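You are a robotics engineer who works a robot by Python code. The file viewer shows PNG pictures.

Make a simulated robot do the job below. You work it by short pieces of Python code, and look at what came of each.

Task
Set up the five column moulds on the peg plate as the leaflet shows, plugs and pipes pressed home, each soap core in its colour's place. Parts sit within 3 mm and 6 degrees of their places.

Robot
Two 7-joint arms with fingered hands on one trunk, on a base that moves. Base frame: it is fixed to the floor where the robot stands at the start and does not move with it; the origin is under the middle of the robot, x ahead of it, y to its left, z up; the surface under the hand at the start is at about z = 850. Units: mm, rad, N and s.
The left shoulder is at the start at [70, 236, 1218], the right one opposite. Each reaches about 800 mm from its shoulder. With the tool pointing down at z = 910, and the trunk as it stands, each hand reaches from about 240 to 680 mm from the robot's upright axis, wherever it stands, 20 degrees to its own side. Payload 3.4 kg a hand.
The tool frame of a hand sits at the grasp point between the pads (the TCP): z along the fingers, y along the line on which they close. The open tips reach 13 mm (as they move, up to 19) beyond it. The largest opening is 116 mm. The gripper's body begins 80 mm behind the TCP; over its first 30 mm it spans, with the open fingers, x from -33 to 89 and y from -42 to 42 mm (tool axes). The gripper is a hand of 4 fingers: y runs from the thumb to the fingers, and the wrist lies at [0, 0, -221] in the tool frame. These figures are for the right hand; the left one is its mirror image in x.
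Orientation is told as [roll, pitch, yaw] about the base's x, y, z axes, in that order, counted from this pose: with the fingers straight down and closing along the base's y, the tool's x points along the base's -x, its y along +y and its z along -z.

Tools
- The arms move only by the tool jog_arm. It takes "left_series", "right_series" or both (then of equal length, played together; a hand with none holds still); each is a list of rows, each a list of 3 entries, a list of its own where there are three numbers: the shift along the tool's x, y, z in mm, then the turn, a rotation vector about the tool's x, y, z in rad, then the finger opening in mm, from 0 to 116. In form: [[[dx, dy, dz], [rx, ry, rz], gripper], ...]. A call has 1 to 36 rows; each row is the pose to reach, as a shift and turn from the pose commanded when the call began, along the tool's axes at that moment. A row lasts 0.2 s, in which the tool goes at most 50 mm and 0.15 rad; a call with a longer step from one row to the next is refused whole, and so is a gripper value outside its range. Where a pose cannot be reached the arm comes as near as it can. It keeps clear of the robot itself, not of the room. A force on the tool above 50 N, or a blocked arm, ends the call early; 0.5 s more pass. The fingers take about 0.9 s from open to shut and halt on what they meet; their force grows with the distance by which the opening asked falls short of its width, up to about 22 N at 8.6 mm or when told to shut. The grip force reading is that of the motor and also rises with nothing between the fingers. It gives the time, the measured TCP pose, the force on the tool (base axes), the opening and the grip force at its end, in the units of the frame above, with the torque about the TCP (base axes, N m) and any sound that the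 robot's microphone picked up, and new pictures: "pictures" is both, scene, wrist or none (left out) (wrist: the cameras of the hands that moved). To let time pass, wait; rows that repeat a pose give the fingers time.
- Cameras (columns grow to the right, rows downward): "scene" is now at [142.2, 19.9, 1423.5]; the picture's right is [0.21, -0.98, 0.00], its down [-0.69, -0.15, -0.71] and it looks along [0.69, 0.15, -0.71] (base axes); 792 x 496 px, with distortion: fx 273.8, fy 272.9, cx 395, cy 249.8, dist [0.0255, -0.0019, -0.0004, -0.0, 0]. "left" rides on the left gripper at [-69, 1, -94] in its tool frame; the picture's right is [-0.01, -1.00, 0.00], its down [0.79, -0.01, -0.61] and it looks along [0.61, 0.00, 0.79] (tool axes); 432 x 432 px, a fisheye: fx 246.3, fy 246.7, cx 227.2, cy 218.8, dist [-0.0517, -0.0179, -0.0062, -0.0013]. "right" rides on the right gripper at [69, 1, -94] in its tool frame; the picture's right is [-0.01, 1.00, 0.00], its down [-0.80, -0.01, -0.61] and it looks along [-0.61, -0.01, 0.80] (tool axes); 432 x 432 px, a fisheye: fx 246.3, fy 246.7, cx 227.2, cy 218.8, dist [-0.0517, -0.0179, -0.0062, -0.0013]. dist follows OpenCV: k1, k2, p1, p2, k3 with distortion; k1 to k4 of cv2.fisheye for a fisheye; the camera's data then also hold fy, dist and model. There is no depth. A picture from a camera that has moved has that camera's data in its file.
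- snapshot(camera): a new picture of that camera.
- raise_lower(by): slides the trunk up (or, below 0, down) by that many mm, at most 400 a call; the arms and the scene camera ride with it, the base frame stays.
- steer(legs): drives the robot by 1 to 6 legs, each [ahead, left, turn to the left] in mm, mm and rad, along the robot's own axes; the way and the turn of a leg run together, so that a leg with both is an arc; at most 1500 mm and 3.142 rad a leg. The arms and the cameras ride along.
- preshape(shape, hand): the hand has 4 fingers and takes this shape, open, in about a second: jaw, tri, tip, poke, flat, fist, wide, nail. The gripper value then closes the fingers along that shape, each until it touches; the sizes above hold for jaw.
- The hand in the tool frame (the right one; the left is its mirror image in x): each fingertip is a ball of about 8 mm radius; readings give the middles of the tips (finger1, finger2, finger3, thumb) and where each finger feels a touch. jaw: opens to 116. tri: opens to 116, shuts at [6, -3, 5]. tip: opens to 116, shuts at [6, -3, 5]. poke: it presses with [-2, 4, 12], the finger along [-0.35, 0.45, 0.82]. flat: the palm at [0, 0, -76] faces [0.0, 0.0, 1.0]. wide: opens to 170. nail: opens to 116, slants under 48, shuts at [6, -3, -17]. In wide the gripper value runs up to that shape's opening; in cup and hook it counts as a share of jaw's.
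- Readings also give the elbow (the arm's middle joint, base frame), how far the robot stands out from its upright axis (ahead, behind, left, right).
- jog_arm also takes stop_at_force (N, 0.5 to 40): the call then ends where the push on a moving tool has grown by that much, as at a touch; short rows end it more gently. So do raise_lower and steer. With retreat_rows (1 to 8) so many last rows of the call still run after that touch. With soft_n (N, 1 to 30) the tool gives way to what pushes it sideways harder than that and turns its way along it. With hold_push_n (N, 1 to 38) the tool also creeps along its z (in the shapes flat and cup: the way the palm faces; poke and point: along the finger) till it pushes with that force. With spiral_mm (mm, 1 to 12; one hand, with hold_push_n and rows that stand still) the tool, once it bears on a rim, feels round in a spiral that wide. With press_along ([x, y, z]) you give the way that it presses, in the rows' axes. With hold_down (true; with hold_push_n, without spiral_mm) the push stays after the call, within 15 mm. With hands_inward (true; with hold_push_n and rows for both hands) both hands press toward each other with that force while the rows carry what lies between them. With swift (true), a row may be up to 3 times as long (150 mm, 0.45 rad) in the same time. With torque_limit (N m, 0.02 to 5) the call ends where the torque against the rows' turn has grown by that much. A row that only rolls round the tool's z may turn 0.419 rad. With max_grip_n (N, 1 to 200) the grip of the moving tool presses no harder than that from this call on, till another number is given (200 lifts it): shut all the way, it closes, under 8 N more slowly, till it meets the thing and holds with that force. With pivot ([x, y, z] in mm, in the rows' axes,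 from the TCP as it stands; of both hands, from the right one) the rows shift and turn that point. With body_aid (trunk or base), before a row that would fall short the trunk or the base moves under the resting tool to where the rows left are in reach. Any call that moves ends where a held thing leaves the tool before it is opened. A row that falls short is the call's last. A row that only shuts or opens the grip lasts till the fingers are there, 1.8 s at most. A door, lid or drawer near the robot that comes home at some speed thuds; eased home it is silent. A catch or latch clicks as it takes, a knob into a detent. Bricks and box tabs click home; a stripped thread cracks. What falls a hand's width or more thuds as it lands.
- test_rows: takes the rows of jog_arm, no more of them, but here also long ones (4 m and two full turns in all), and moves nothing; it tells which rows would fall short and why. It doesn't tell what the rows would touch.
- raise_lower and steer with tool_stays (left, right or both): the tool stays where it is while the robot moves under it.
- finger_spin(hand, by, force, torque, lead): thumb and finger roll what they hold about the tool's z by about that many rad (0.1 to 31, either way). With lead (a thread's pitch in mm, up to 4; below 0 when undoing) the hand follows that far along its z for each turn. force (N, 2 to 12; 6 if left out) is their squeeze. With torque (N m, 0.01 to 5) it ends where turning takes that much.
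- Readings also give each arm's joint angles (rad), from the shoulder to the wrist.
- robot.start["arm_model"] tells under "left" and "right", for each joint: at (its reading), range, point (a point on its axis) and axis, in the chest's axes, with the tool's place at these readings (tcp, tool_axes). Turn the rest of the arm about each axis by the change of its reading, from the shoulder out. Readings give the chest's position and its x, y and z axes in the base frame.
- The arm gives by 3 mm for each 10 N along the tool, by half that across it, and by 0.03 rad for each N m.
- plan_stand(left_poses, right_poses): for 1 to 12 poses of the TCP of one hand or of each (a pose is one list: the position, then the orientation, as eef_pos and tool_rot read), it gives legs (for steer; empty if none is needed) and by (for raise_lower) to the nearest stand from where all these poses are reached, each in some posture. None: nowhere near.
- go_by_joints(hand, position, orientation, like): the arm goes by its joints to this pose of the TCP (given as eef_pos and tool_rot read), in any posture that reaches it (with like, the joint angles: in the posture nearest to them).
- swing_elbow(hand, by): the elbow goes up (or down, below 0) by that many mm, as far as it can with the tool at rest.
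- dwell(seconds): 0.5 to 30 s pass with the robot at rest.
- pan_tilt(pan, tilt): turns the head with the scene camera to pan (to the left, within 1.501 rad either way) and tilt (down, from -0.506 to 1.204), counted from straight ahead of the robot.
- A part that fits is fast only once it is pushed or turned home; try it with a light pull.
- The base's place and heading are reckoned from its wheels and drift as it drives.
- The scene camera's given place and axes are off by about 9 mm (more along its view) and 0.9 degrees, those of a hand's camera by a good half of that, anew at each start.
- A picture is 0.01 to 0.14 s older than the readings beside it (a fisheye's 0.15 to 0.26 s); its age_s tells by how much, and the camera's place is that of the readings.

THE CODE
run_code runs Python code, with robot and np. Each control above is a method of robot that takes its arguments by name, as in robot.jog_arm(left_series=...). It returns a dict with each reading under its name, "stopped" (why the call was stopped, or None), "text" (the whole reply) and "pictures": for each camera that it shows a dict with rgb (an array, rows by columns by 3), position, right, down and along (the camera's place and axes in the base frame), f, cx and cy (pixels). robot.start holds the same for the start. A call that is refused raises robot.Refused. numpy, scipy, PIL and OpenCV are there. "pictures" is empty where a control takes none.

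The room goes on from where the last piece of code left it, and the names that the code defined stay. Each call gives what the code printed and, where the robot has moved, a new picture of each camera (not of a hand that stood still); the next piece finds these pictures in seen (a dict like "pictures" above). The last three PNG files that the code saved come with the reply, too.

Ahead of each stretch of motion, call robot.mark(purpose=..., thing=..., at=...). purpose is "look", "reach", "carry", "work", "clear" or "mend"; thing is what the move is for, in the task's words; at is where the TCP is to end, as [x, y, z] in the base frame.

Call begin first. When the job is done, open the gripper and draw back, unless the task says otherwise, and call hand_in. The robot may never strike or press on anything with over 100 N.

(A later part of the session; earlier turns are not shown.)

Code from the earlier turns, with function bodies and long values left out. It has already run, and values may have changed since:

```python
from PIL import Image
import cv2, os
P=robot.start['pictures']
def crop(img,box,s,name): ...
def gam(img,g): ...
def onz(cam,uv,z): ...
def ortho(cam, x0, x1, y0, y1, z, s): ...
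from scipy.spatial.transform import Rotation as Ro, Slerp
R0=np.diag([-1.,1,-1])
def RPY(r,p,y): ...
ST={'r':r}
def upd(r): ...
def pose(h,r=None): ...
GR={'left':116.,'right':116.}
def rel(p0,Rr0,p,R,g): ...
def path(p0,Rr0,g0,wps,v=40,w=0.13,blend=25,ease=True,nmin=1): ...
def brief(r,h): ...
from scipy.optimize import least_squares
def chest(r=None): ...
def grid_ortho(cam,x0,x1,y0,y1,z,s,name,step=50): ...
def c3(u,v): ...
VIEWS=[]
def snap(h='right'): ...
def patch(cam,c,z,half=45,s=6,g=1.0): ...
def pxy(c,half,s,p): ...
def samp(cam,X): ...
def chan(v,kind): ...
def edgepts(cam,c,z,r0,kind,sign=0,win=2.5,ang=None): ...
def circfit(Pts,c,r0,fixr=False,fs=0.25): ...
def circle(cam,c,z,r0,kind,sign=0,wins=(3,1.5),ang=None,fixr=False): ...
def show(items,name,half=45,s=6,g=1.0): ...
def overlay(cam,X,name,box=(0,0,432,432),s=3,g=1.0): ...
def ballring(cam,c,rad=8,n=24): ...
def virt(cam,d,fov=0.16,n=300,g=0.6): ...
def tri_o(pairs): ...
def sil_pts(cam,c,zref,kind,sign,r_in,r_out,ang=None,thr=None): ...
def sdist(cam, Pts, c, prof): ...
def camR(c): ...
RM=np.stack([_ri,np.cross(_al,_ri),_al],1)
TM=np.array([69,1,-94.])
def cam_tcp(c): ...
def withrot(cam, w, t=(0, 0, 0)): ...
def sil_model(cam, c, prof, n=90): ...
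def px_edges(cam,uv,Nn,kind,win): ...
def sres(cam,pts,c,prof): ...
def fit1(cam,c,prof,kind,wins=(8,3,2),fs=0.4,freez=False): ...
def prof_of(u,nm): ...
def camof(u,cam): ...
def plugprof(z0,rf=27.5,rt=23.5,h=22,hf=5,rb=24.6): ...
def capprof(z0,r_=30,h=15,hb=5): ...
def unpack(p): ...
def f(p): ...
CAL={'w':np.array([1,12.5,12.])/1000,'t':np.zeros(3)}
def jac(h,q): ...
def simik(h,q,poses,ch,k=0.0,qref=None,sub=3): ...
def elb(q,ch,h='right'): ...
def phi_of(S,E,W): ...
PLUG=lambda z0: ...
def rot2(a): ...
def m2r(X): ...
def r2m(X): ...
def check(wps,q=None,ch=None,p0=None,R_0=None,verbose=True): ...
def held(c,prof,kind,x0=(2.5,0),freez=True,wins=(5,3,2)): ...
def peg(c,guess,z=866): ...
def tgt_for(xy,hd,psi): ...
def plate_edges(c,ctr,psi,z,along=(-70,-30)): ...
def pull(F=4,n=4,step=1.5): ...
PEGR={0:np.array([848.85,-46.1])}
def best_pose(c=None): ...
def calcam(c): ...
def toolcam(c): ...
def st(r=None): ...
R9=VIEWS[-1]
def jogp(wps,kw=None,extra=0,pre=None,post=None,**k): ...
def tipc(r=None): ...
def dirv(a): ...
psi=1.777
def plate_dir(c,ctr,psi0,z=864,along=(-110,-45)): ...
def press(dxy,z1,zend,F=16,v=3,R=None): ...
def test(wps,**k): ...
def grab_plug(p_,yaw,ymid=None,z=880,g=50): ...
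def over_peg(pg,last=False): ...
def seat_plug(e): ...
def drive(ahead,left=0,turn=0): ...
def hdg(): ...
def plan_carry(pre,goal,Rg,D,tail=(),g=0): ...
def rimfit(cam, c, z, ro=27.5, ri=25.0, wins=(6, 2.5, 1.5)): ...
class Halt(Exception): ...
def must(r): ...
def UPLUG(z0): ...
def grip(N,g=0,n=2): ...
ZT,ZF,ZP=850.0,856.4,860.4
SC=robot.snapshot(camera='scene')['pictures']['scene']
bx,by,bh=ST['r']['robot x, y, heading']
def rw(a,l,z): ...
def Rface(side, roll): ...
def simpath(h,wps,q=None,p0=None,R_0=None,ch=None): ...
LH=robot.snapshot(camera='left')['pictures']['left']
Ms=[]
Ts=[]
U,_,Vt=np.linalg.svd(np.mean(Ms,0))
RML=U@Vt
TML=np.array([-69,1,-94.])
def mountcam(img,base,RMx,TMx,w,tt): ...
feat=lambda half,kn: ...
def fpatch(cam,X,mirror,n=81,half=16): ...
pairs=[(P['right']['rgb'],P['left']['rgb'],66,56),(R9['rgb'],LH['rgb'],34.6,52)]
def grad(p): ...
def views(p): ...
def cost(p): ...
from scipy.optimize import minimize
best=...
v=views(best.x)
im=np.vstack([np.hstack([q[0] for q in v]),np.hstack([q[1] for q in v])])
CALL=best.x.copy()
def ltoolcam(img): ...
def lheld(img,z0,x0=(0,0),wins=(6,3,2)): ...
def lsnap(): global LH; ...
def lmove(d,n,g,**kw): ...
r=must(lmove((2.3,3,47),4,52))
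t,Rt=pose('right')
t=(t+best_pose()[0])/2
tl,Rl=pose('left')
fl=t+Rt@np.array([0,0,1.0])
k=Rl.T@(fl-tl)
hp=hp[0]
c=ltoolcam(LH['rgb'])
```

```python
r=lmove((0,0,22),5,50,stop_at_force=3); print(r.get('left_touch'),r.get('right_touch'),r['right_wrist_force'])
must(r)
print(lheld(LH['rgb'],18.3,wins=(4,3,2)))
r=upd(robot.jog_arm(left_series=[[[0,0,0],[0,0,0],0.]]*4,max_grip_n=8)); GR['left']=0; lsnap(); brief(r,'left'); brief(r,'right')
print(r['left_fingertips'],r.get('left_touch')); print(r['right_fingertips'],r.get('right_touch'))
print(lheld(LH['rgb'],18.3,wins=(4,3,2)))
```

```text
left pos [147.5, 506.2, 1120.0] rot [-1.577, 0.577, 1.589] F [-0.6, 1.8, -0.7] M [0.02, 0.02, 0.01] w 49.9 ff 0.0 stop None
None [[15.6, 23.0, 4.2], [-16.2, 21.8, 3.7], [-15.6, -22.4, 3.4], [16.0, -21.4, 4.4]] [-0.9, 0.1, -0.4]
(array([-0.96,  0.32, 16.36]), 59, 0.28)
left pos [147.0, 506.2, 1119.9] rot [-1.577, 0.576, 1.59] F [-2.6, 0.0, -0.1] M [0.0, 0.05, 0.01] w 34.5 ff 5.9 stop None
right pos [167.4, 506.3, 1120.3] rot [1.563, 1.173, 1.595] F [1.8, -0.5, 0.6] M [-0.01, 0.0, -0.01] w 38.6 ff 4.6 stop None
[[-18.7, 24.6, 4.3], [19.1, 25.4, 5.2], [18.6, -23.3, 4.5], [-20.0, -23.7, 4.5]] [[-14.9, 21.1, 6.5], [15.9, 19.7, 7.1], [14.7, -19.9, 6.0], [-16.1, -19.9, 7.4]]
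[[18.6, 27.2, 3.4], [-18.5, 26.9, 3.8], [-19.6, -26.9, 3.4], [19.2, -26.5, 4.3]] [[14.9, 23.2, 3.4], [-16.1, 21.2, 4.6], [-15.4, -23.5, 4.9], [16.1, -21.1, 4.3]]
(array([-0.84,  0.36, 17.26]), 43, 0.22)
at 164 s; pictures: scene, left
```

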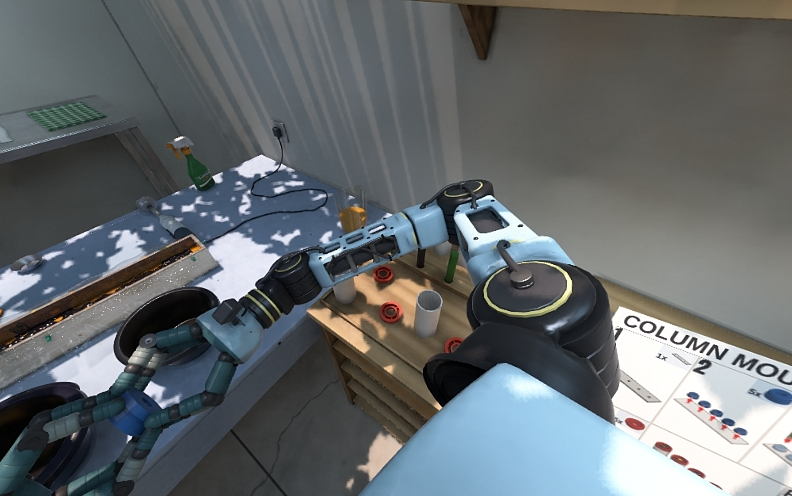

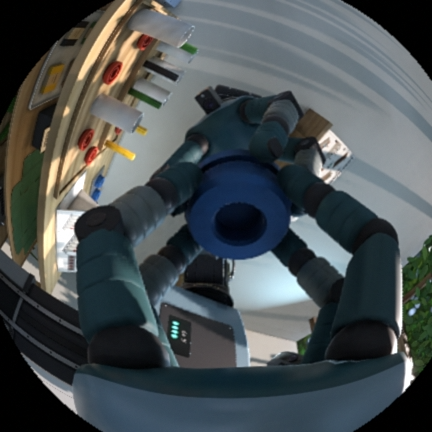

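```python
r=must(upd(robot.jog_arm(right_series=[[[0,0,0],[0,0,0],50.],[[0,0,-6],[0,0,0],50.],[[0,0,-20],[0,0,0],52.],[[0,0,-40],[0,0,0],54.],[[0,0,-50],[0,0,0],54.]]))); GR['right']=54
snap(); lsnap(); brief(r,'left'); print(r['left_fingertips'],r.get('left_touch')); print(lheld(LH['rgb'],18.3,wins=(4,3,2)))
D=135; spot=np.array([160,715.]); a=spot-D*hdg()
RLd=RPY(0,0,bh); RRd=RPY(0,0,0.9)
tl,Rl=pose('left'); t,Rt=best_pose()
WL=[((tl[0]-40,tl[1]+10,1060),Slerp([0,1],Ro.from_matrix([Rl,RLd]))(0.5).as_matrix(),0),((a[0],a[1],900),RLd,0)]
WR=[((390,510,1040),RRd,54)]
ql=simpath('left',WL); qr=simpath('right',WR); c_,C_=chest(); ch2=(c_+np.r_[D*hdg(),0],C_)
simpath('left',[((160,715,775),None,0)],q=ql,p0=np.r_[spot,900],R_0=RLd,ch=ch2)
simpath('right',[((160,715,880),RPY(0,0,bh),0),((160,715,775),None,0)],q=qr,p0=np.r_[np.array([390,510])+D*hdg(),1040],R_0=RRd,ch=ch2)
```

```text
left pos [147.6, 506.2, 1119.9] rot [-1.579, 0.578, 1.59] F [0.3, 0.4, 0.4] M [-0.02, 0.03, 0.01] w 34.5 ff 5.9 stop None
[[-18.7, 24.6, 4.3], [19.1, 25.4, 5.2], [18.6, -23.3, 4.5], [-20.0, -23.7, 4.5]] [[-15.0, 20.0, 7.3], [14.5, 20.3, 7.2], [15.4, -19.1, 5.8], [-16.4, -20.3, 7.2]]
(array([-1.03,  0.4 , 17.19]), 56, 0.3)
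left margins [1.02 0.34 0.12 0.53 1.87 1.19 1.5 ] end [ 1.81 -0.07 -2.44  1.35 -0.99  0.82 -0.5 ] E [ -25.  443. 1317.] Emax x,z -25.0 1349.0 max step 0.09
right margins [ 1.27  1.33  0.82  0.37  1.3   0.52 -0.31] end [ 1.69  1.09 -1.74  2.15 -1.56  1.49  3.32] E [ 642.  341. 1286.] Emax x,z 663.0 1286.0 max step 0.08
left margins [1.18 0.22 0.03 0.92 1.82 1.2  2.41] end [ 1.42 -0.18 -2.53  0.95 -1.04  0.74 -0.59] E [  -1.  569. 1210.] Emax x,z -1.0 1310.0 max step 0.08
right margins [ 1.29  0.38  0.66  0.38  1.12  0.54 -0.31] end [ 1.13 -0.02 -1.9   0.9  -1.75  1.06  2.6 ] E [ 375.  562. 1149.] Emax x,z 633.0 1285.0 max step 0.09
at 166 s; pictures: scene, right
```

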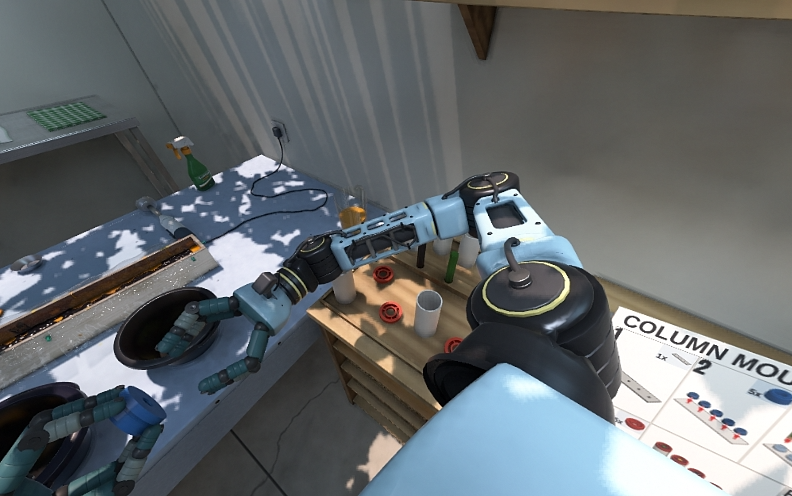

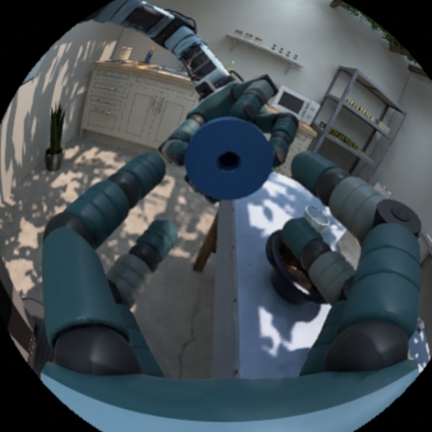

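```python
spot=np.array([150,715.]); a=spot-D*hdg(); RRd=RPY(0,0,1.65)
WL=[((tl[0]-40,tl[1]+10,1060),Slerp([0,1],Ro.from_matrix([Rl,RLd]))(0.5).as_matrix(),0),((a[0],a[1],890),RLd,0)]
WR=[((380,510,1040),RRd,54)]
b=path(tl,Rl,0,WL,v=28,w=0.1); a_=path(t,Rt,54,WR,v=30,w=0.1,nmin=len(b)); b=path(tl,Rl,0,WL,v=28,w=0.1,nmin=len(a_))
ra=[rel(t,Rt,*q) for q in a_]; rb=[rel(tl,Rl,*q) for q in b]; print(len(ra),len(rb))
tt=robot.test_rows(right_series=ra,left_series=rb); print(tt['text'].split('\n')[0]); assert tt['text'].startswith('every')
robot.mark(purpose="mend", thing="plug", at=[150,715,790])
r=must(upd(robot.jog_arm(right_series=ra,left_series=rb))); brief(r,'left')
lsnap(); LH1=LH; LH1['tcp'],LH1['Rt']=pose('left')
r=must(drive(D)); brief(r,'left'); lsnap(); LH2=LH; LH2['tcp'],LH2['Rt']=pose('left'); print(lheld(LH['rgb'],18.3,wins=(4,3,2)))
```

```text
21 21
every row is in reach
left pos [153.3, 578.7, 889.3] rot [0.003, 0.0, 1.6] F [0.6, -0.1, 0.8] M [0.02, 0.0, 0.0] w 32.7 ff 5.3 stop None
tcp [ 377.8   645.98 1037.93] rpy [0.005, 0.005, 1.648] F [-0.4, 0.0, 0.2] w 54.0 ff 0.0 stop None heard None
  q [1.656, 1.059, -1.709, 2.143, -1.567, 1.492, 2.599] E [635.6, 478.1, 1284.5] chest z 1275.4 base [175.2, 240.6, 1.596] {}
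left pos [152.0, 711.9, 889.8] rot [0.003, 0.001, 1.598] F [0.1, 0.1, 0.4] M [-0.05, 0.04, -0.02] w 32.7 ff 5.5 stop None
(array([-1.18,  0.46, 17.31]), 57, 0.25)
at 174 s; pictures: scene, right, left
```

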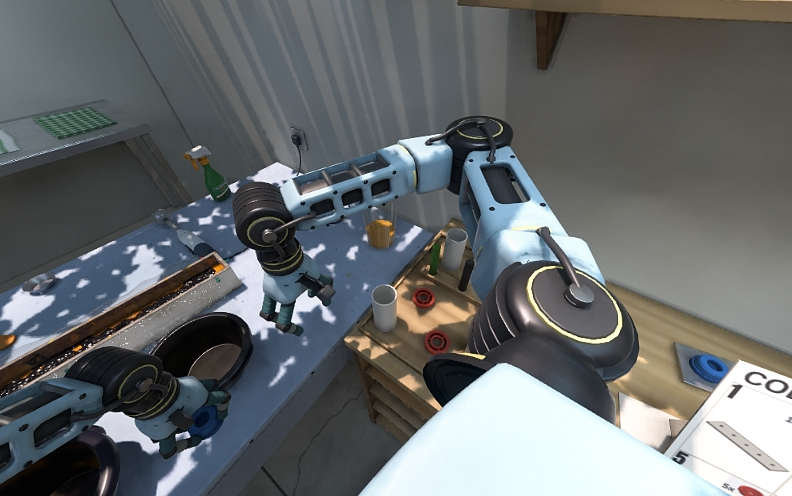

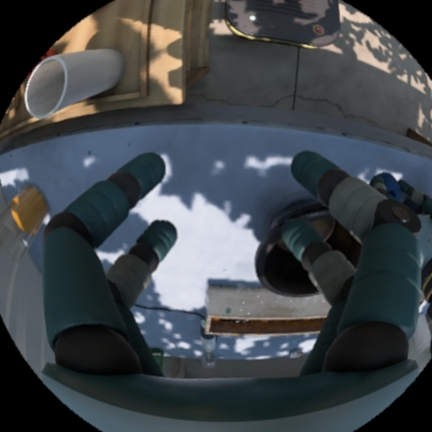

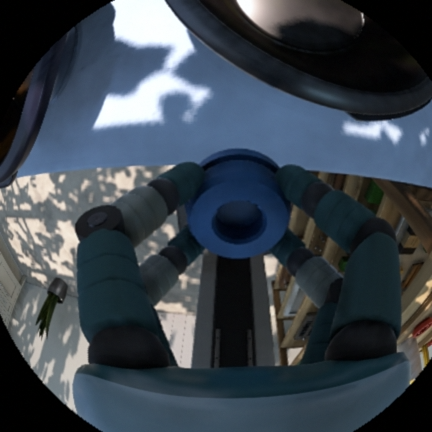

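```python
def lcal(c):
    o=dict(c); Rl=c['Rt']; Rn=Rl@RML@Ro.from_rotvec(CALL[:3]/1000).as_matrix(); o['right'],o['down'],o['along']=Rn.T; o['position']=c['tcp']+Rl@(TML+CALL[3:]); return o
cl=lcal(LH2); cr=calcam(VIEWS[-1])
for z in range(740,830,10):
    a=ortho(cl,240,330,690,760,z,1).astype(float).mean(2); b=ortho(cr,240,330,690,760,z,1).astype(float).mean(2)
    print(z,round(np.corrcoef(a.ravel(),b.ravel())[0,1],2),end='; ')
ims=[grid_ortho(c,0,350,620,900,775,2,'a.png',50) for c in (cl,cr)]
Image.fromarray(np.hstack(ims)).save('a.png')
```

```text
740 -0.23; 750 0.33; 760 0.77; 770 0.45; 780 0.08; 790 -0.08; 800 -0.12; 810 -0.08; 820 -0.12;
at 174 s; pictures: a.png
```

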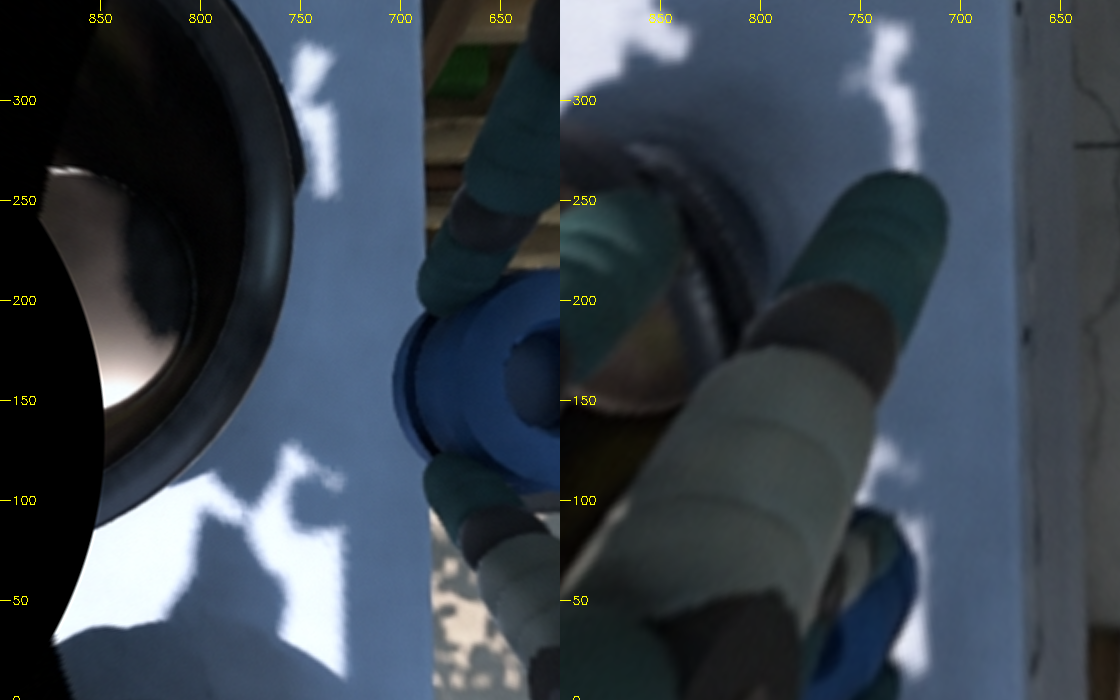

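```python
SC2=seen['scene']; c1=lcal(LH1)
# rim outer outline as a horizontal circle seen by the left camera and by the scene camera
ptsL=[(166,0),(180,25),(200,47),(230,70),(270,90),(320,108),(360,117)]
crop(gam(LH2['rgb'],0.6),(140,0,432,150),4,'a.png')
ptsS=[(114,345),(118,360),(140,369),(175,363),(205,345),(219,322),(219,300),(205,288),(180,289),(150,302),(125,322)]
def f(p):
    a=onz(cl,ptsL,p[2]); b=onz(SC,ptsS,p[2]); 
    return np.r_[np.hypot(a[:,0]-p[0],a[:,1]-p[1])-p[3],(np.hypot(b[:,0]-p[0],b[:,1]-p[1])-p[3])*0.4]
s=least_squares(f,[190,880,840,105]); print(s.x,s.fun)
```

```text
[203.95 873.6  846.18 111.86] [-4.74 -2.14 -0.49  0.44 -0.2   0.07  2.06  3.55  2.78  1.82  3.04  4.09 -0.54 -3.44 -1.93 -1.01  0.53  3.62]
at 174 s; pictures: a.png
```

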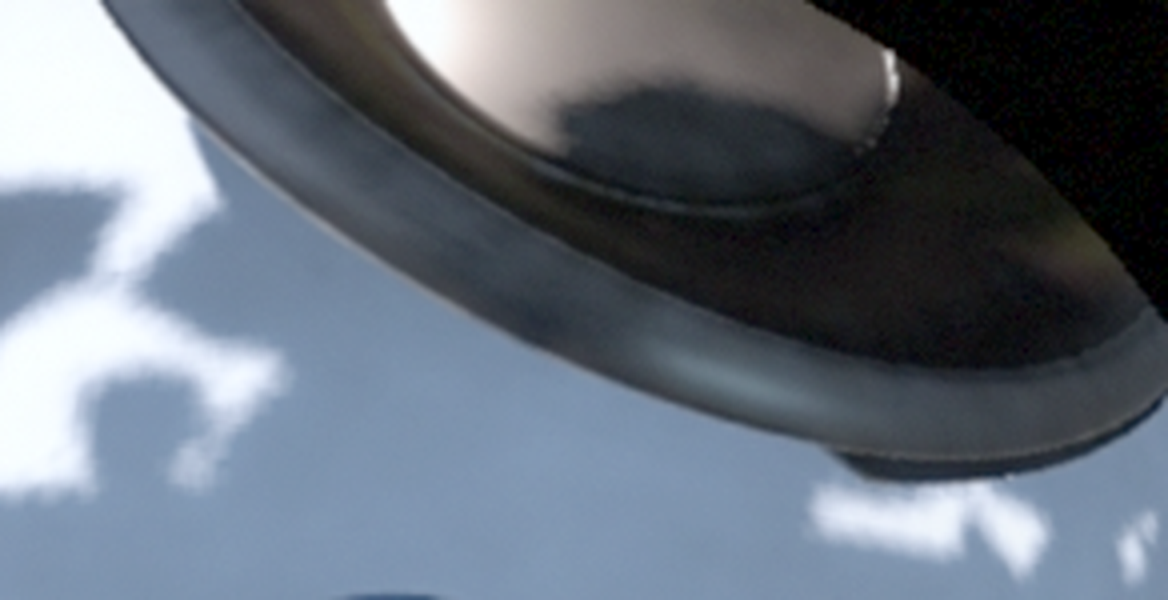

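```python
def ljog(wps,kw=None,pre=None,**k):
    p0,Rr0=pose('left'); rows=[]
    if pre is not None: rows=[[[0,0,0],[0,0,0],float(pre)]]; GR['left']=pre
    rows+=[rel(p0,Rr0,*q) for q in path(p0,Rr0,GR['left'],wps,**k)]
    r=upd(robot.jog_arm(left_series=rows,**(kw or {})))
    if not r['stopped']: GR['left']=rows[-1][2]
    lsnap(); brief(r,'left'); return r
robot.mark(purpose="mend", thing="plug", at=[95,716,777])
r=must(ljog([((97,716,860),RLd,0),((95,716,800),RLd,0)],v=24,blend=12))
r=ljog([((95,716,765),RLd,0)],v=3.5,ease=False,kw=dict(stop_at_force=3))
print(lheld(LH['rgb'],18.3,wins=(4,3,2)))
```

```text
left pos [94.7, 717.3, 800.3] rot [0.003, -0.001, 1.598] F [1.1, 1.2, 0.4] M [-0.02, 0.03, 0.03] w 32.7 ff 5.9 stop None
left pos [93.3, 715.5, 779.7] rot [0.002, -0.001, 1.598] F [-0.2, 0.2, 1.6] M [0.01, 0.02, 0.0] w 31.9 ff 7.0 stop stopped in row 9 (left hand): the force on the tool changed by as much as was asked; the commanded pose now lies on the row's line, as far along as the tool got
(array([-1.19,  0.18, 17.51]), 52, 0.31)
at 178 s; pictures: scene, left
```

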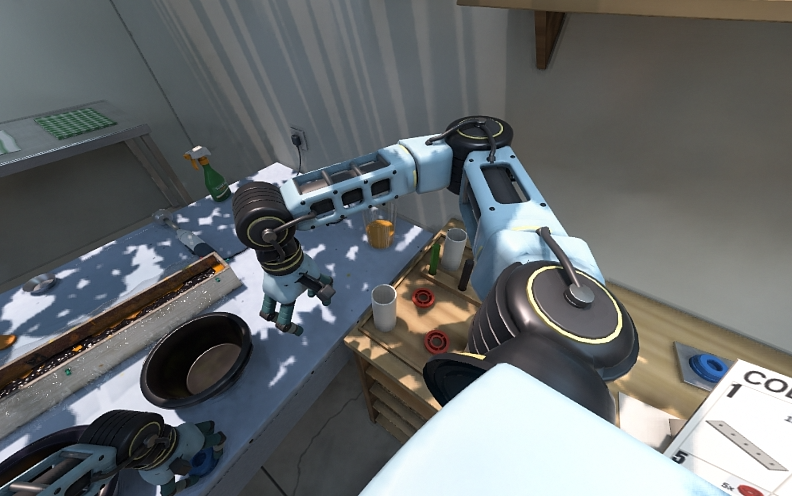

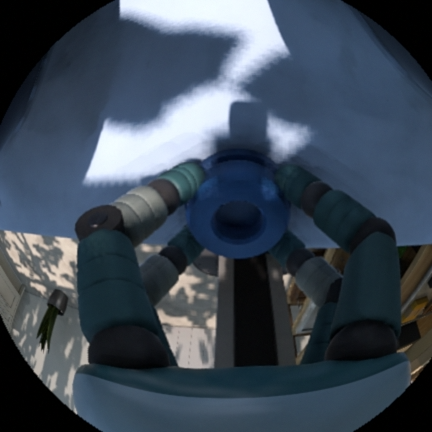

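```python
bx,by,bh=ST['r']['robot x, y, heading']; Rb=Ro.from_euler('z',bh).as_matrix()
tl,Rl=pose('left')
robot.mark(purpose="clear", thing="plug", at=list(rw(320,290,1120)))
r=must(ljog([((tl[0],tl[1],890),None,54),(tuple(rw(320,290,1120)),RLd,80)],pre=54,v=36,blend=15))
robot.mark(purpose="reach", thing="plug", at=[94,715,781])
r=must(drive(60))
pq=np.array([93.5,714.5]); yq=1.75
W=[((pq[0]+20,pq[1]-3,900),RPY(0,0,yq),50),((pq[0],pq[1],860),None,50)]
simpath('right',W+[((pq[0],pq[1],780),None,50)]); test(W+[((pq[0],pq[1],780),None,50)])
r=must(jogp(W,v=36,blend=15)); st()
x=fit1(calcam(VIEWS[-1]),pq,PLUG(762),'blue',wins=(8,3,2),freez=True); print(x[0],len(x[1]),x[2])
```

```text
left pos [-121.1, 554.5, 1118.8] rot [-0.004, 0.003, 1.598] F [-1.8, 0.0, 0.0] M [0.0, 0.02, -0.01] w 78.7 ff 0.2 stop None
tcp [ 374.49  704.62 1038.64] rpy [0.004, 0.004, 1.648] F [0.1, 0.8, 1.0] w 54.0 ff 0.0 stop None heard None
  q [1.653, 1.056, -1.712, 2.138, -1.571, 1.489, 2.595] E [632.6, 539.5, 1283.9] chest z 1276.3 base [175.3, 297.8, 1.593] {}
right margins [1.33 0.25 0.65 0.4  1.03 0.53 0.15] end [ 1.1  -0.15 -1.91  0.94 -1.83  1.1   2.65] E [ 339.  607. 1146.] Emax x,z 625.0 1284.0 max step 0.08
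12 every row is in reach
tcp [ 94.13 716.51 859.46] rpy [-0.004, 0.0, 1.748] F [-0.3, 0.3, -0.3] w 50.6 ff 0.0 stop None heard None
  q [1.257, -0.031, -1.829, 1.25, -1.808, 1.248, 2.777] E [369.2, 631.2, 1186.8] chest z 1277.5 base [175.3, 297.9, 1.593] {}
[ 92.99 715.78  -3.56] 90 0.2686592463768262
at 189 s; pictures: scene, right, left
```

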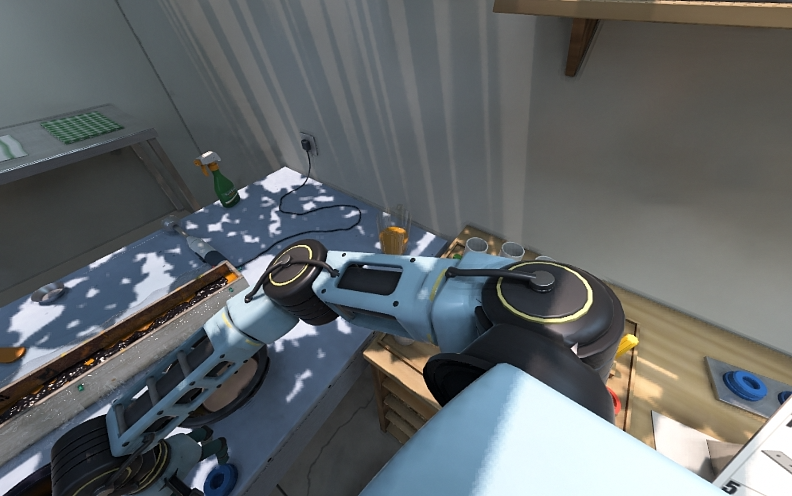

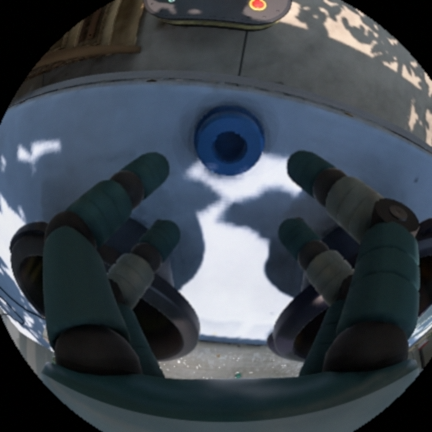

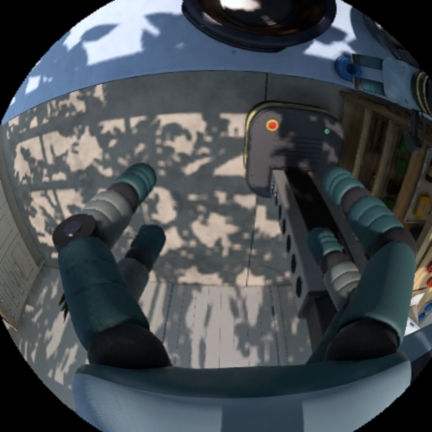

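```python
pq=x[0][:2].copy()
r=must(jogp([((pq[0],pq[1],803),RPY(0,0,yq),50)],v=22)); st()
x=fit1(calcam(VIEWS[-1]),pq,PLUG(761),'blue',wins=(5,3,2),freez=True); print(x[0],len(x[1]),x[2])
x2=fit1(calcam(VIEWS[-1]),pq,PLUG(761),'blue',wins=(5,3,2)); print(x2[0],len(x2[1]),x2[2])
overlay(calcam(VIEWS[-1]),sil_model(calcam(VIEWS[-1]),x[0],PLUG(761+x[0][2]),40)[2],'a.png',(150,100,310,250),5,0.7)
```

```text
tcp [ 92.33 714.53 804.31] rpy [0.006, 0.0, 1.75] F [0.1, 0.4, 0.4] w 50.6 ff 0.1 stop None heard None
  q [1.14, -0.096, -1.878, 1.07, -1.848, 1.147, 2.707] E [352.1, 616.6, 1156.4] chest z 1277.5 base [175.3, 297.9, 1.593] {}
[ 92.19 714.38  -2.62] 83 0.17510826482655673
[ 92.78 712.34  -0.  ] 53 0.25076770906006673
at 190 s; pictures: scene, right, a.png
```

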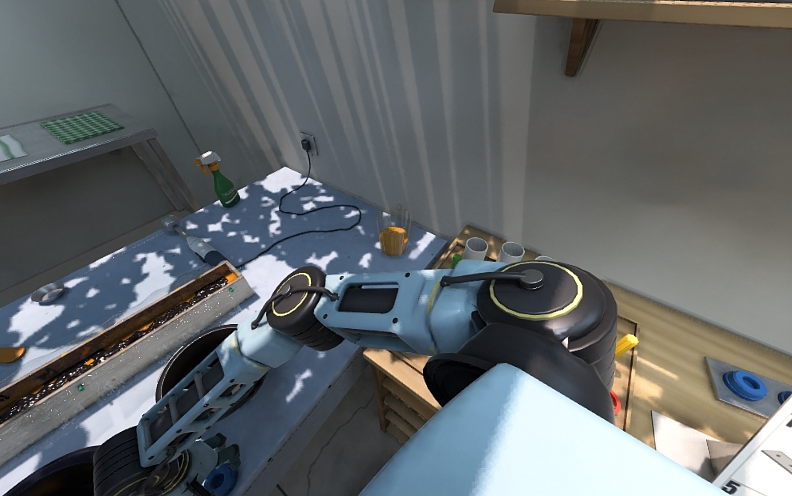

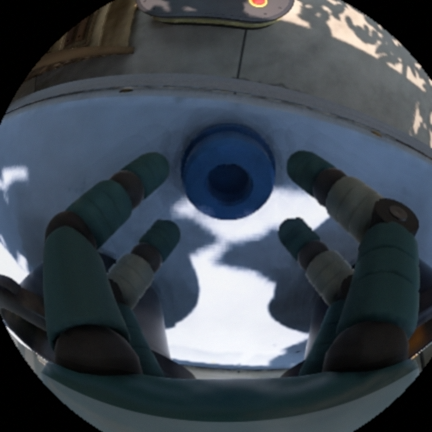

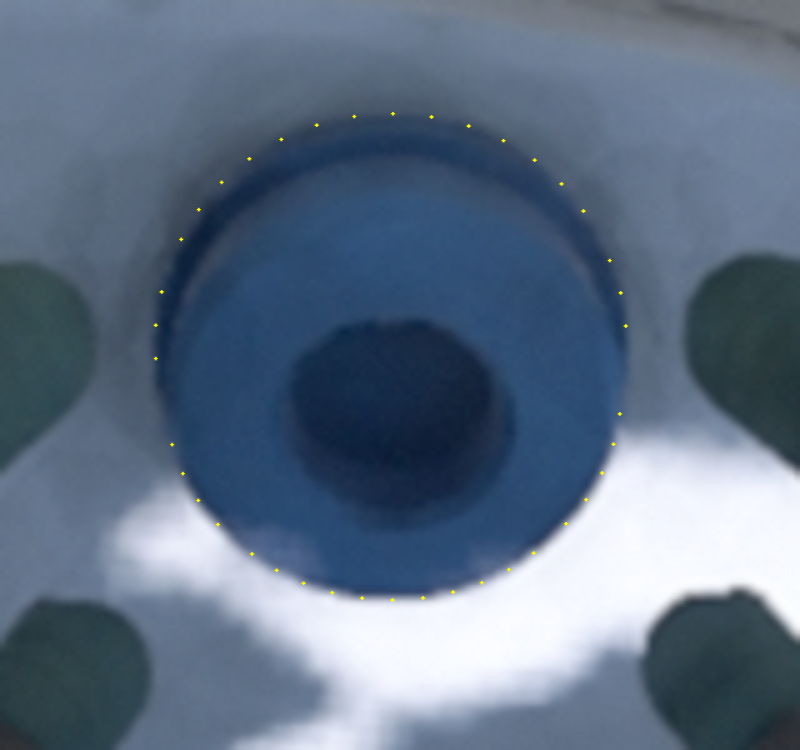

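```python
r=must(jogp([((92.2,714.6,777.6),RPY(0,0,yq),48)],v=9,ease=False,extra=1)); r=grip(11,n=3)
print(held(VIEWS[-1],PLUG(-19),'blue',x0=(0,0)))
```

```text
tcp [ 93.6  712.84 777.73] rpy [-0.002, -0.002, 1.751] F [0.1, -0.8, 2.5] w 29.8 ff 5.4 stop None heard None
  q [1.08, -0.14, -1.901, 0.962, -1.866, 1.101, 2.669] E [341.5, 605.4, 1142.1] chest z 1277.5 base [175.3, 297.9, 1.593] {'right_mean force': [0.29, -0.3, 1.35]}
  tips [[19.1, 24.2, 4.5], [-19.7, 29.7, 3.8], [-18.4, -23.6, 3.5], [19.2, -18.5, 3.8]] touch [[13.8, 20.1, 6.4], [-17.7, 24.9, 7.0], [-16.4, -18.6, 5.8], [14.8, -14.2, 5.9]] (array([-3.29,  3.19, 30.97]), np.float64(3.9))
(array([-3.19,  2.89, 17.34]), 65, 0.21)
at 193 s; pictures: scene, right
```

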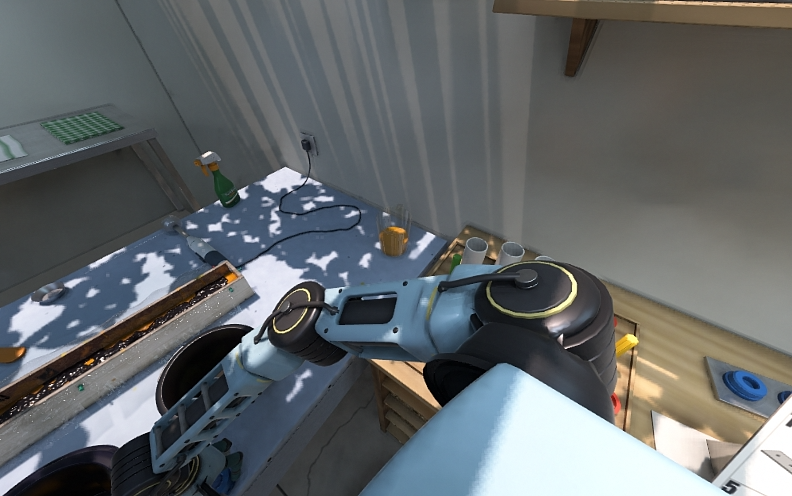

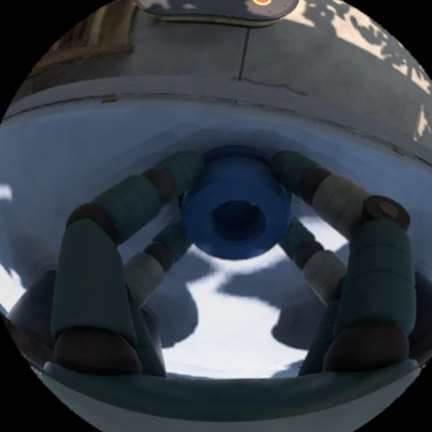

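```python
t,Rt=best_pose()
robot.mark(purpose="carry", thing="plug", at=[916,-383,879])
r=must(jogp([((t[0],t[1],800),None,0)],v=9,extra=2)); st(); print(r['right_fingertips'],r.get('right_touch'),tipc()); print(held(VIEWS[-1],PLUG(-19),'blue',x0=(3,3)))
```

```text
tcp [ 94.1  713.29 798.96] rpy [-0.003, -0.003, 1.75] F [-0.2, 0.7, -1.2] w 27.4 ff 7.8 stop None heard None
  q [1.129, -0.099, -1.885, 1.063, -1.861, 1.143, 2.712] E [354.9, 613.9, 1154.8] chest z 1277.5 base [175.3, 297.9, 1.593] {'right_mean force': [-0.08, 0.29, -0.08]}
[[19.5, 22.5, 3.8], [-19.1, 29.5, 3.6], [-18.4, -23.6, 3.5], [18.1, -16.4, 4.0]] [[14.0, 18.8, 6.5], [-16.2, 23.9, 5.7], [-17.3, -19.2, 4.9], [14.9, -12.1, 5.5]] (array([-4.31,  3.4 , 30.22]), np.float64(3.7))
(array([-3.37,  2.51, 17.6 ]), 60, 0.14)
at 194 s; pictures: scene, right
```

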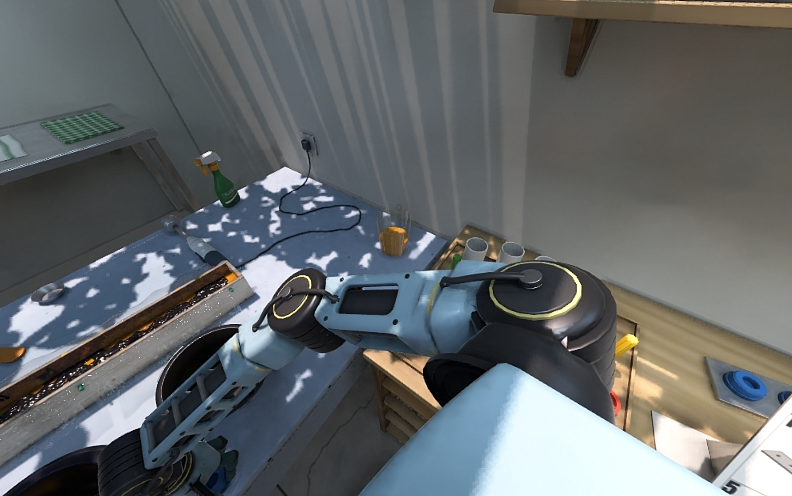

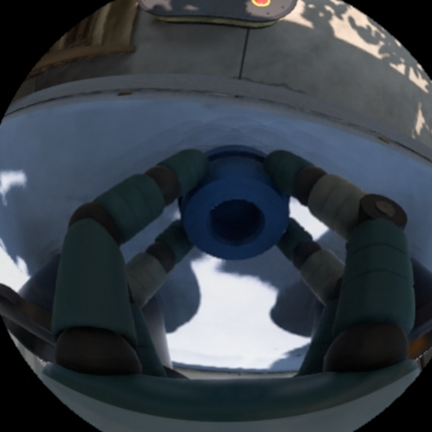

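```python
robot.mark(purpose="mend", thing="plug", at=[91,717,779])
t,Rt=best_pose()
r=jogp([((t[0],t[1],772),Rt,0)],v=4,ease=False,kw=dict(stop_at_force=2.5)); st()
r=must(upd(robot.jog_arm(right_series=[[[0,0,0],[0,0,0],50.],[[-3.9,2.9,-1.2],[0,0,0],50.],[[-3.9,2.9,-1.2],[0,0,0],50.]]))); GR['right']=50; snap(); st()
h=held(VIEWS[-1],PLUG(-19),'blue',x0=(0,0)); print(h)
if np.linalg.norm(h[0][:2]-[0.7,0])<1.6: r=grip(11,n=4); print(held(VIEWS[-1],PLUG(-19),'blue',x0=(0,0)))
```

```text
tcp [ 92.04 715.29 778.3 ] rpy [-0.003, -0.002, 1.751] F [0.9, -1.6, 1.2] w 27.8 ff 9.0 stop stopped in row 7 (right hand): the force on the tool changed by as muc heard None
  q [1.079, -0.143, -1.895, 0.953, -1.864, 1.107, 2.662] E [339.5, 604.8, 1147.1] chest z 1277.4 base [175.3, 297.9, 1.593] {}
tcp [ 89.76 715.85 779.49] rpy [-0.003, -0.001, 1.75] F [-0.6, -0.7, 0.1] w 50.8 ff 0.0 stop None heard None
  q [1.079, -0.159, -1.89, 0.929, -1.861, 1.11, 2.651] E [339.7, 605.0, 1143.9] chest z 1277.5 base [175.3, 297.9, 1.593] {}
(array([-0.95,  0.48, 18.9 ]), 79, 0.22)
at 198 s; pictures: scene, right
```

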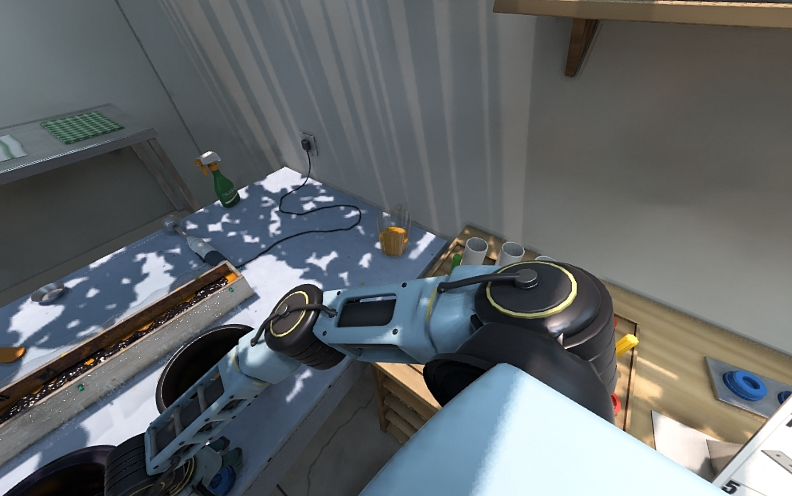

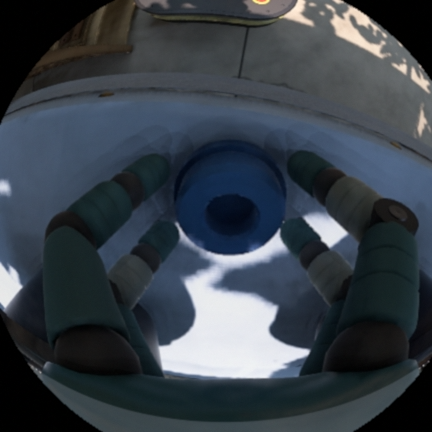

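```python
r=must(upd(robot.jog_arm(right_series=[[[-1.6,0.4,0],[0,0,0],50.]]+[[[-1.6,0.4,0],[0,0,0],0.]]*5,max_grip_n=11))); GR['right']=0; snap(); st(); print(r['right_fingertips'],r.get('right_touch'),tipc()); print(held(VIEWS[-1],PLUG(-19),'blue',x0=(0,0)))
pg=np.array([913.5,-382.]); hv=pg+66*dirv(psi); t,Rt=best_pose(); D=-745
W=plan_carry([((t[0],t[1],890),None,0),((400,660,1060),None,0),((700,560,1050),RPY(0,0,psi),0)],(hv[0],hv[1],1035),RPY(0,0,psi),D,[((hv[0],hv[1],935),None,0),((pg[0],pg[1],905),None,0),((pg[0],pg[1],878),None,0)])
print(W[-1][0])
```

```text
tcp [ 88.86 718.73 778.91] rpy [-0.003, -0.003, 1.751] F [-0.1, 0.2, 1.0] w 33.2 ff 7.6 stop None heard None
  q [1.075, -0.166, -1.888, 0.911, -1.857, 1.108, 2.639] E [334.5, 604.1, 1145.0] chest z 1277.5 base [175.3, 297.9, 1.593] {'right_mean force': [0.04, 0.12, 0.39]}
[[18.5, 23.9, 4.3], [-19.3, 24.0, 4.3], [-18.7, -23.1, 3.7], [19.2, -23.9, 4.2]] [[15.1, 19.5, 5.8], [-15.8, 18.9, 4.5], [-13.9, -19.4, 5.0], [16.1, -19.1, 4.0]] (array([ 0.15,  0.2 , 30.35]), np.float64(4.1))
(array([ 0.88, -0.32, 18.57]), 57, 0.22)
worst leaflet/shelf/limit/reach/hand [123.    82.     0.12 540.71 351.37] end E [ 647.  235. 1263.] phi 92 [ 1.66  2.24 -1.65  1.42 -1.62  1.55  0.57]
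drive clearance [ 63.    58.   141.61]
worst leaflet/shelf/limit/reach/hand [ 91.   127.     0.31 517.87 146.02] end E [ 659. -503. 1216.] phi 80 [ 1.88  2.24 -2.16  1.13 -1.6   1.18  0.34]
(np.float64(883.4464208292586), np.float64(427.4181701902459), np.float64(1035.0))
at 199 s; pictures: scene, right
```

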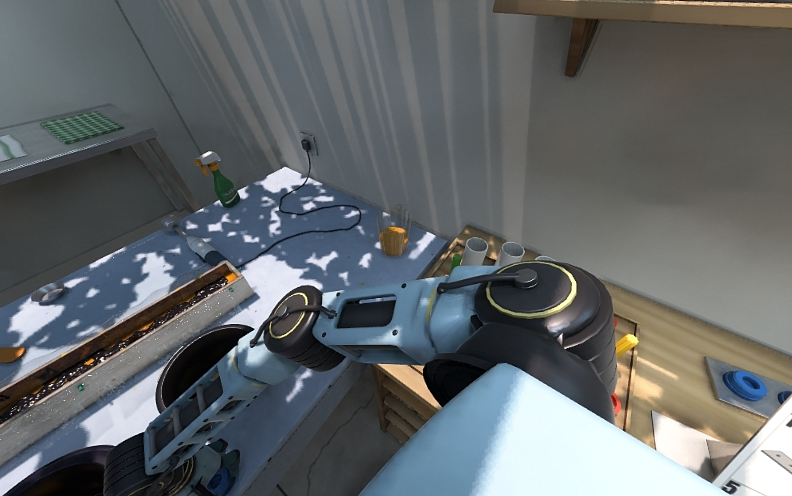

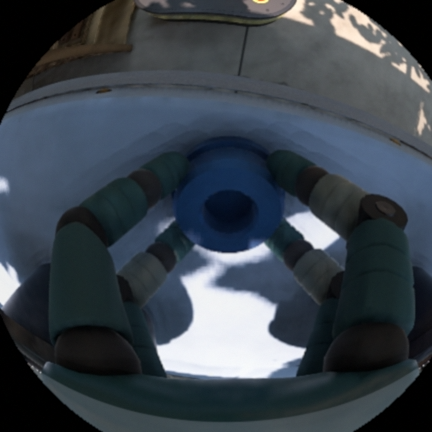

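```python
robot.mark(purpose="carry", thing="plug", at=[pg[0],pg[1],879])
r=must(jogp(W,v=33,blend=25)); st(); print(tipc(),held(VIEWS[-1],PLUG(-19),'blue',x0=(0,0)))
r=must(drive(D))
cc=calcam(VIEWS[-1]); print(peg(VIEWS[-1],pg,868.4))
```

```text
tcp [ 884.07  426.03 1032.31] rpy [0.004, -0.002, 1.779] F [-1.1, -0.5, -0.5] w 33.1 ff 7.8 stop None heard None
  q [1.651, 2.244, -1.651, 1.426, -1.614, 1.546, 0.567] E [647.7, 232.5, 1263.9] chest z 1278.5 base [175.3, 297.9, 1.593] {}
(array([-0.18,  0.39, 30.15]), np.float64(3.9)) (array([ 0.14, -0.44, 18.89]), 58, 0.29)
tcp [ 902.44 -322.62 1032.57] rpy [0.004, -0.003, 1.778] F [-0.6, 0.4, -0.8] w 33.2 ff 8.0 stop None heard None
  q [1.651, 2.244, -1.651, 1.426, -1.614, 1.546, 0.567] E [661.8, -515.8, 1263.0] chest z 1278.0 base [196.5, -449.2, 1.594] {}
(array([ 913.25, -389.25]), np.float32(0.85669845), (array([ 912.96, -389.34,    3.35]), 0.09716757640040385, 1.0), (array([ 913.07, -389.3 ,    5.73]), 0.0983483727158041, 1.0))
at 213 s; pictures: scene, right, left
```

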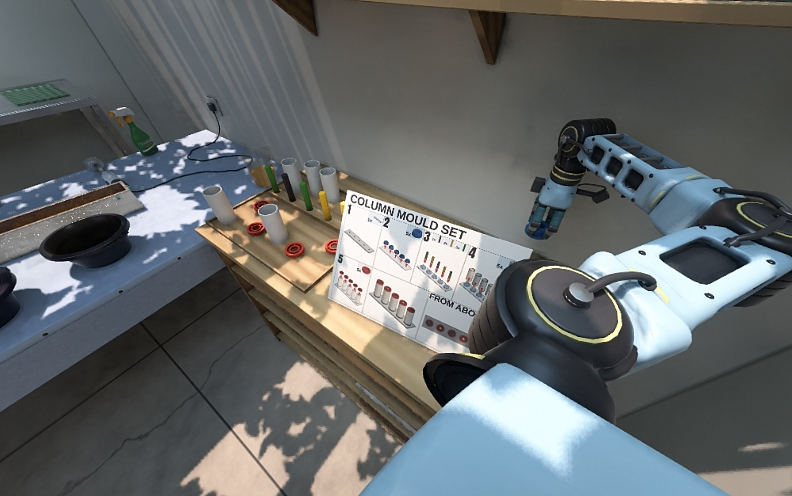

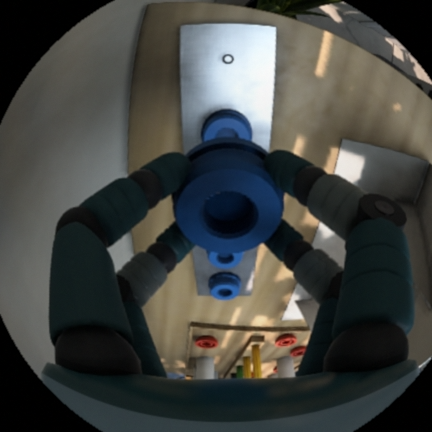

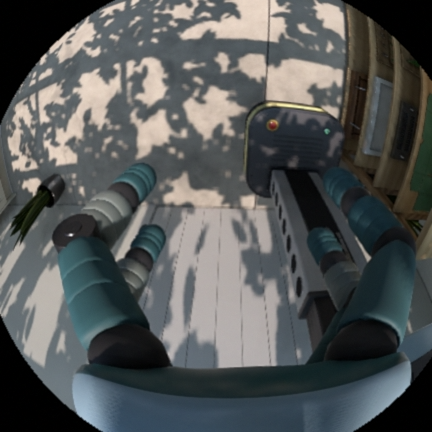

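```python
pk=np.array([913.0,-389.3]); h=np.array([0.2,-0.3,18.9]); T=tgt_for(pk,h,psi)
_=check([((T[0],T[1],950),RPY(0,0,psi),0),((T[0],T[1],876),None,0)],verbose=False)
r=must(jogp([((T[0],T[1],950),RPY(0,0,psi),0),((T[0],T[1],895),None,0)],v=26,blend=15)); st()
c=VIEWS[-1]; t,Rt=best_pose(); h=held(c,PLUG(-19),'blue',x0=(0,0)); print(h); now=t[:2]+(Rt@h[0])[:2]
pdv=plate_dir(c,pk,psi,z=ZP,along=(-45,-5)); x=fit1(calcam(c),pk+85*dirv(psi),PLUG(ZP),'blue',wins=(5,3,2))
print('by pose',pk-now,'plate',np.array(pdv),'plug4',x[0],x[2],'by plug4',x[0][:2]-85.2*dirv(psi)-now)
```

```text
worst leaflet/shelf/limit/reach/hand [106.   126.     0.25 514.45 148.6 ] end E [ 659. -514. 1212.] phi 82 [ 1.9   2.27 -2.15  1.16 -1.64  1.19  0.35]
tcp [ 914.15 -390.25  895.56] rpy [-0.004, -0.001, 1.778] F [0.0, -0.6, -0.1] w 33.0 ff 7.9 stop None heard None
  q [1.854, 2.29, -2.082, 1.201, -1.644, 1.225, 0.358] E [654.3, -520.2, 1222.8] chest z 1279.5 base [196.6, -449.2, 1.594] {}
(array([ 0.48, -0.54, 18.34]), 53, 0.25)
by pose [-1.85  1.29] plate [ 1.74  0.67 99.6 ] plug4 [ 898.26 -305.51    0.  ] 0.1795406542464103 by plug4 [0.85 1.68]
at 215 s; pictures: scene, right
```

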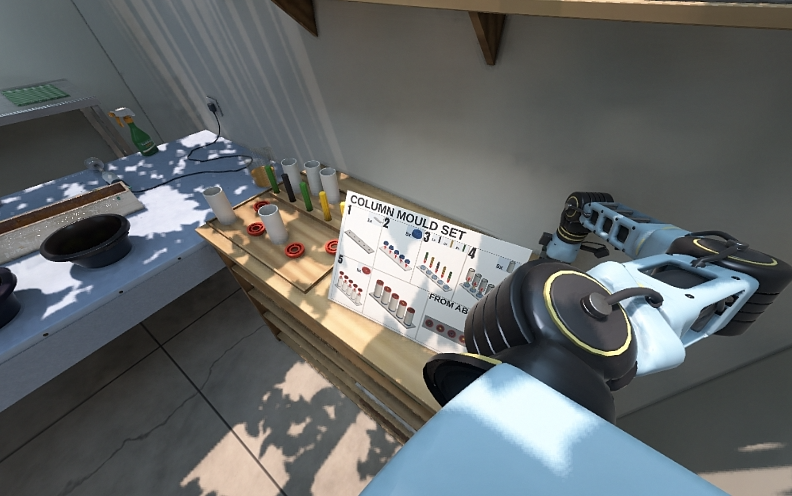

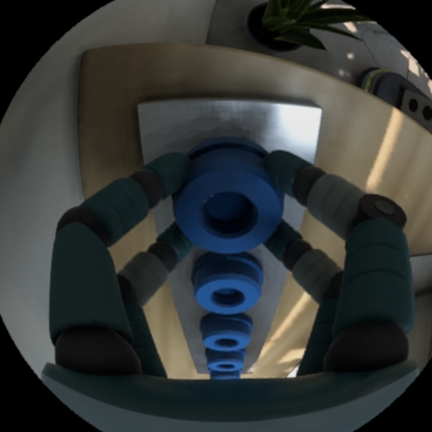

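```python
def press(dxy,z1,zend,F=16,v=3,R=None,N=None):
    t,Rt=best_pose(); q=t[:2]+np.array(dxy); R=Rt if R is None else R
    kw=dict(stop_at_force=F)
    if N: kw['max_grip_n']=N
    r=jogp([((q[0],q[1],z1),R,GR['right']),((q[0],q[1],zend),None,GR['right'])],v=v,blend=0.01,ease=False,kw=kw); st(); return r
robot.mark(purpose="work", thing="plug", at=[913.3,-389,879])
r=press((-1.3,1.3),t[2]-3.5,864,N=18)
h=held(VIEWS[-1],PLUG(-18),'blue',x0=(0,0)); t,Rt=best_pose(); print(h,'foot',t+Rt@h[0]); PEGR[4]=(t+Rt@h[0])[:2]
if r.get('heard')=='snap': r=pull(F=6)
```

```text
tcp [ 912.67 -389.26  877.95] rpy [-0.009, -0.001, 1.779] F [0.6, -2.0, 2.0] w 33.1 ff 18.0 stop stopped in row 10 (right hand): the force on the tool changed by as mu heard snap
  q [1.878, 2.279, -2.145, 1.182, -1.639, 1.176, 0.358] E [656.7, -516.4, 1215.4] chest z 1278.7 base [196.5, -449.2, 1.594] {}
(array([ 0.34, -1.22, 17.92]), 64, 0.16) foot [ 914.08 -389.29  860.05]
pull: [2.3, -1.4, -2.8] [ 912.25 -388.9   878.82] stopped in row 4 (right hand): the force on the tool changed None
at 219 s; pictures: scene, right
```

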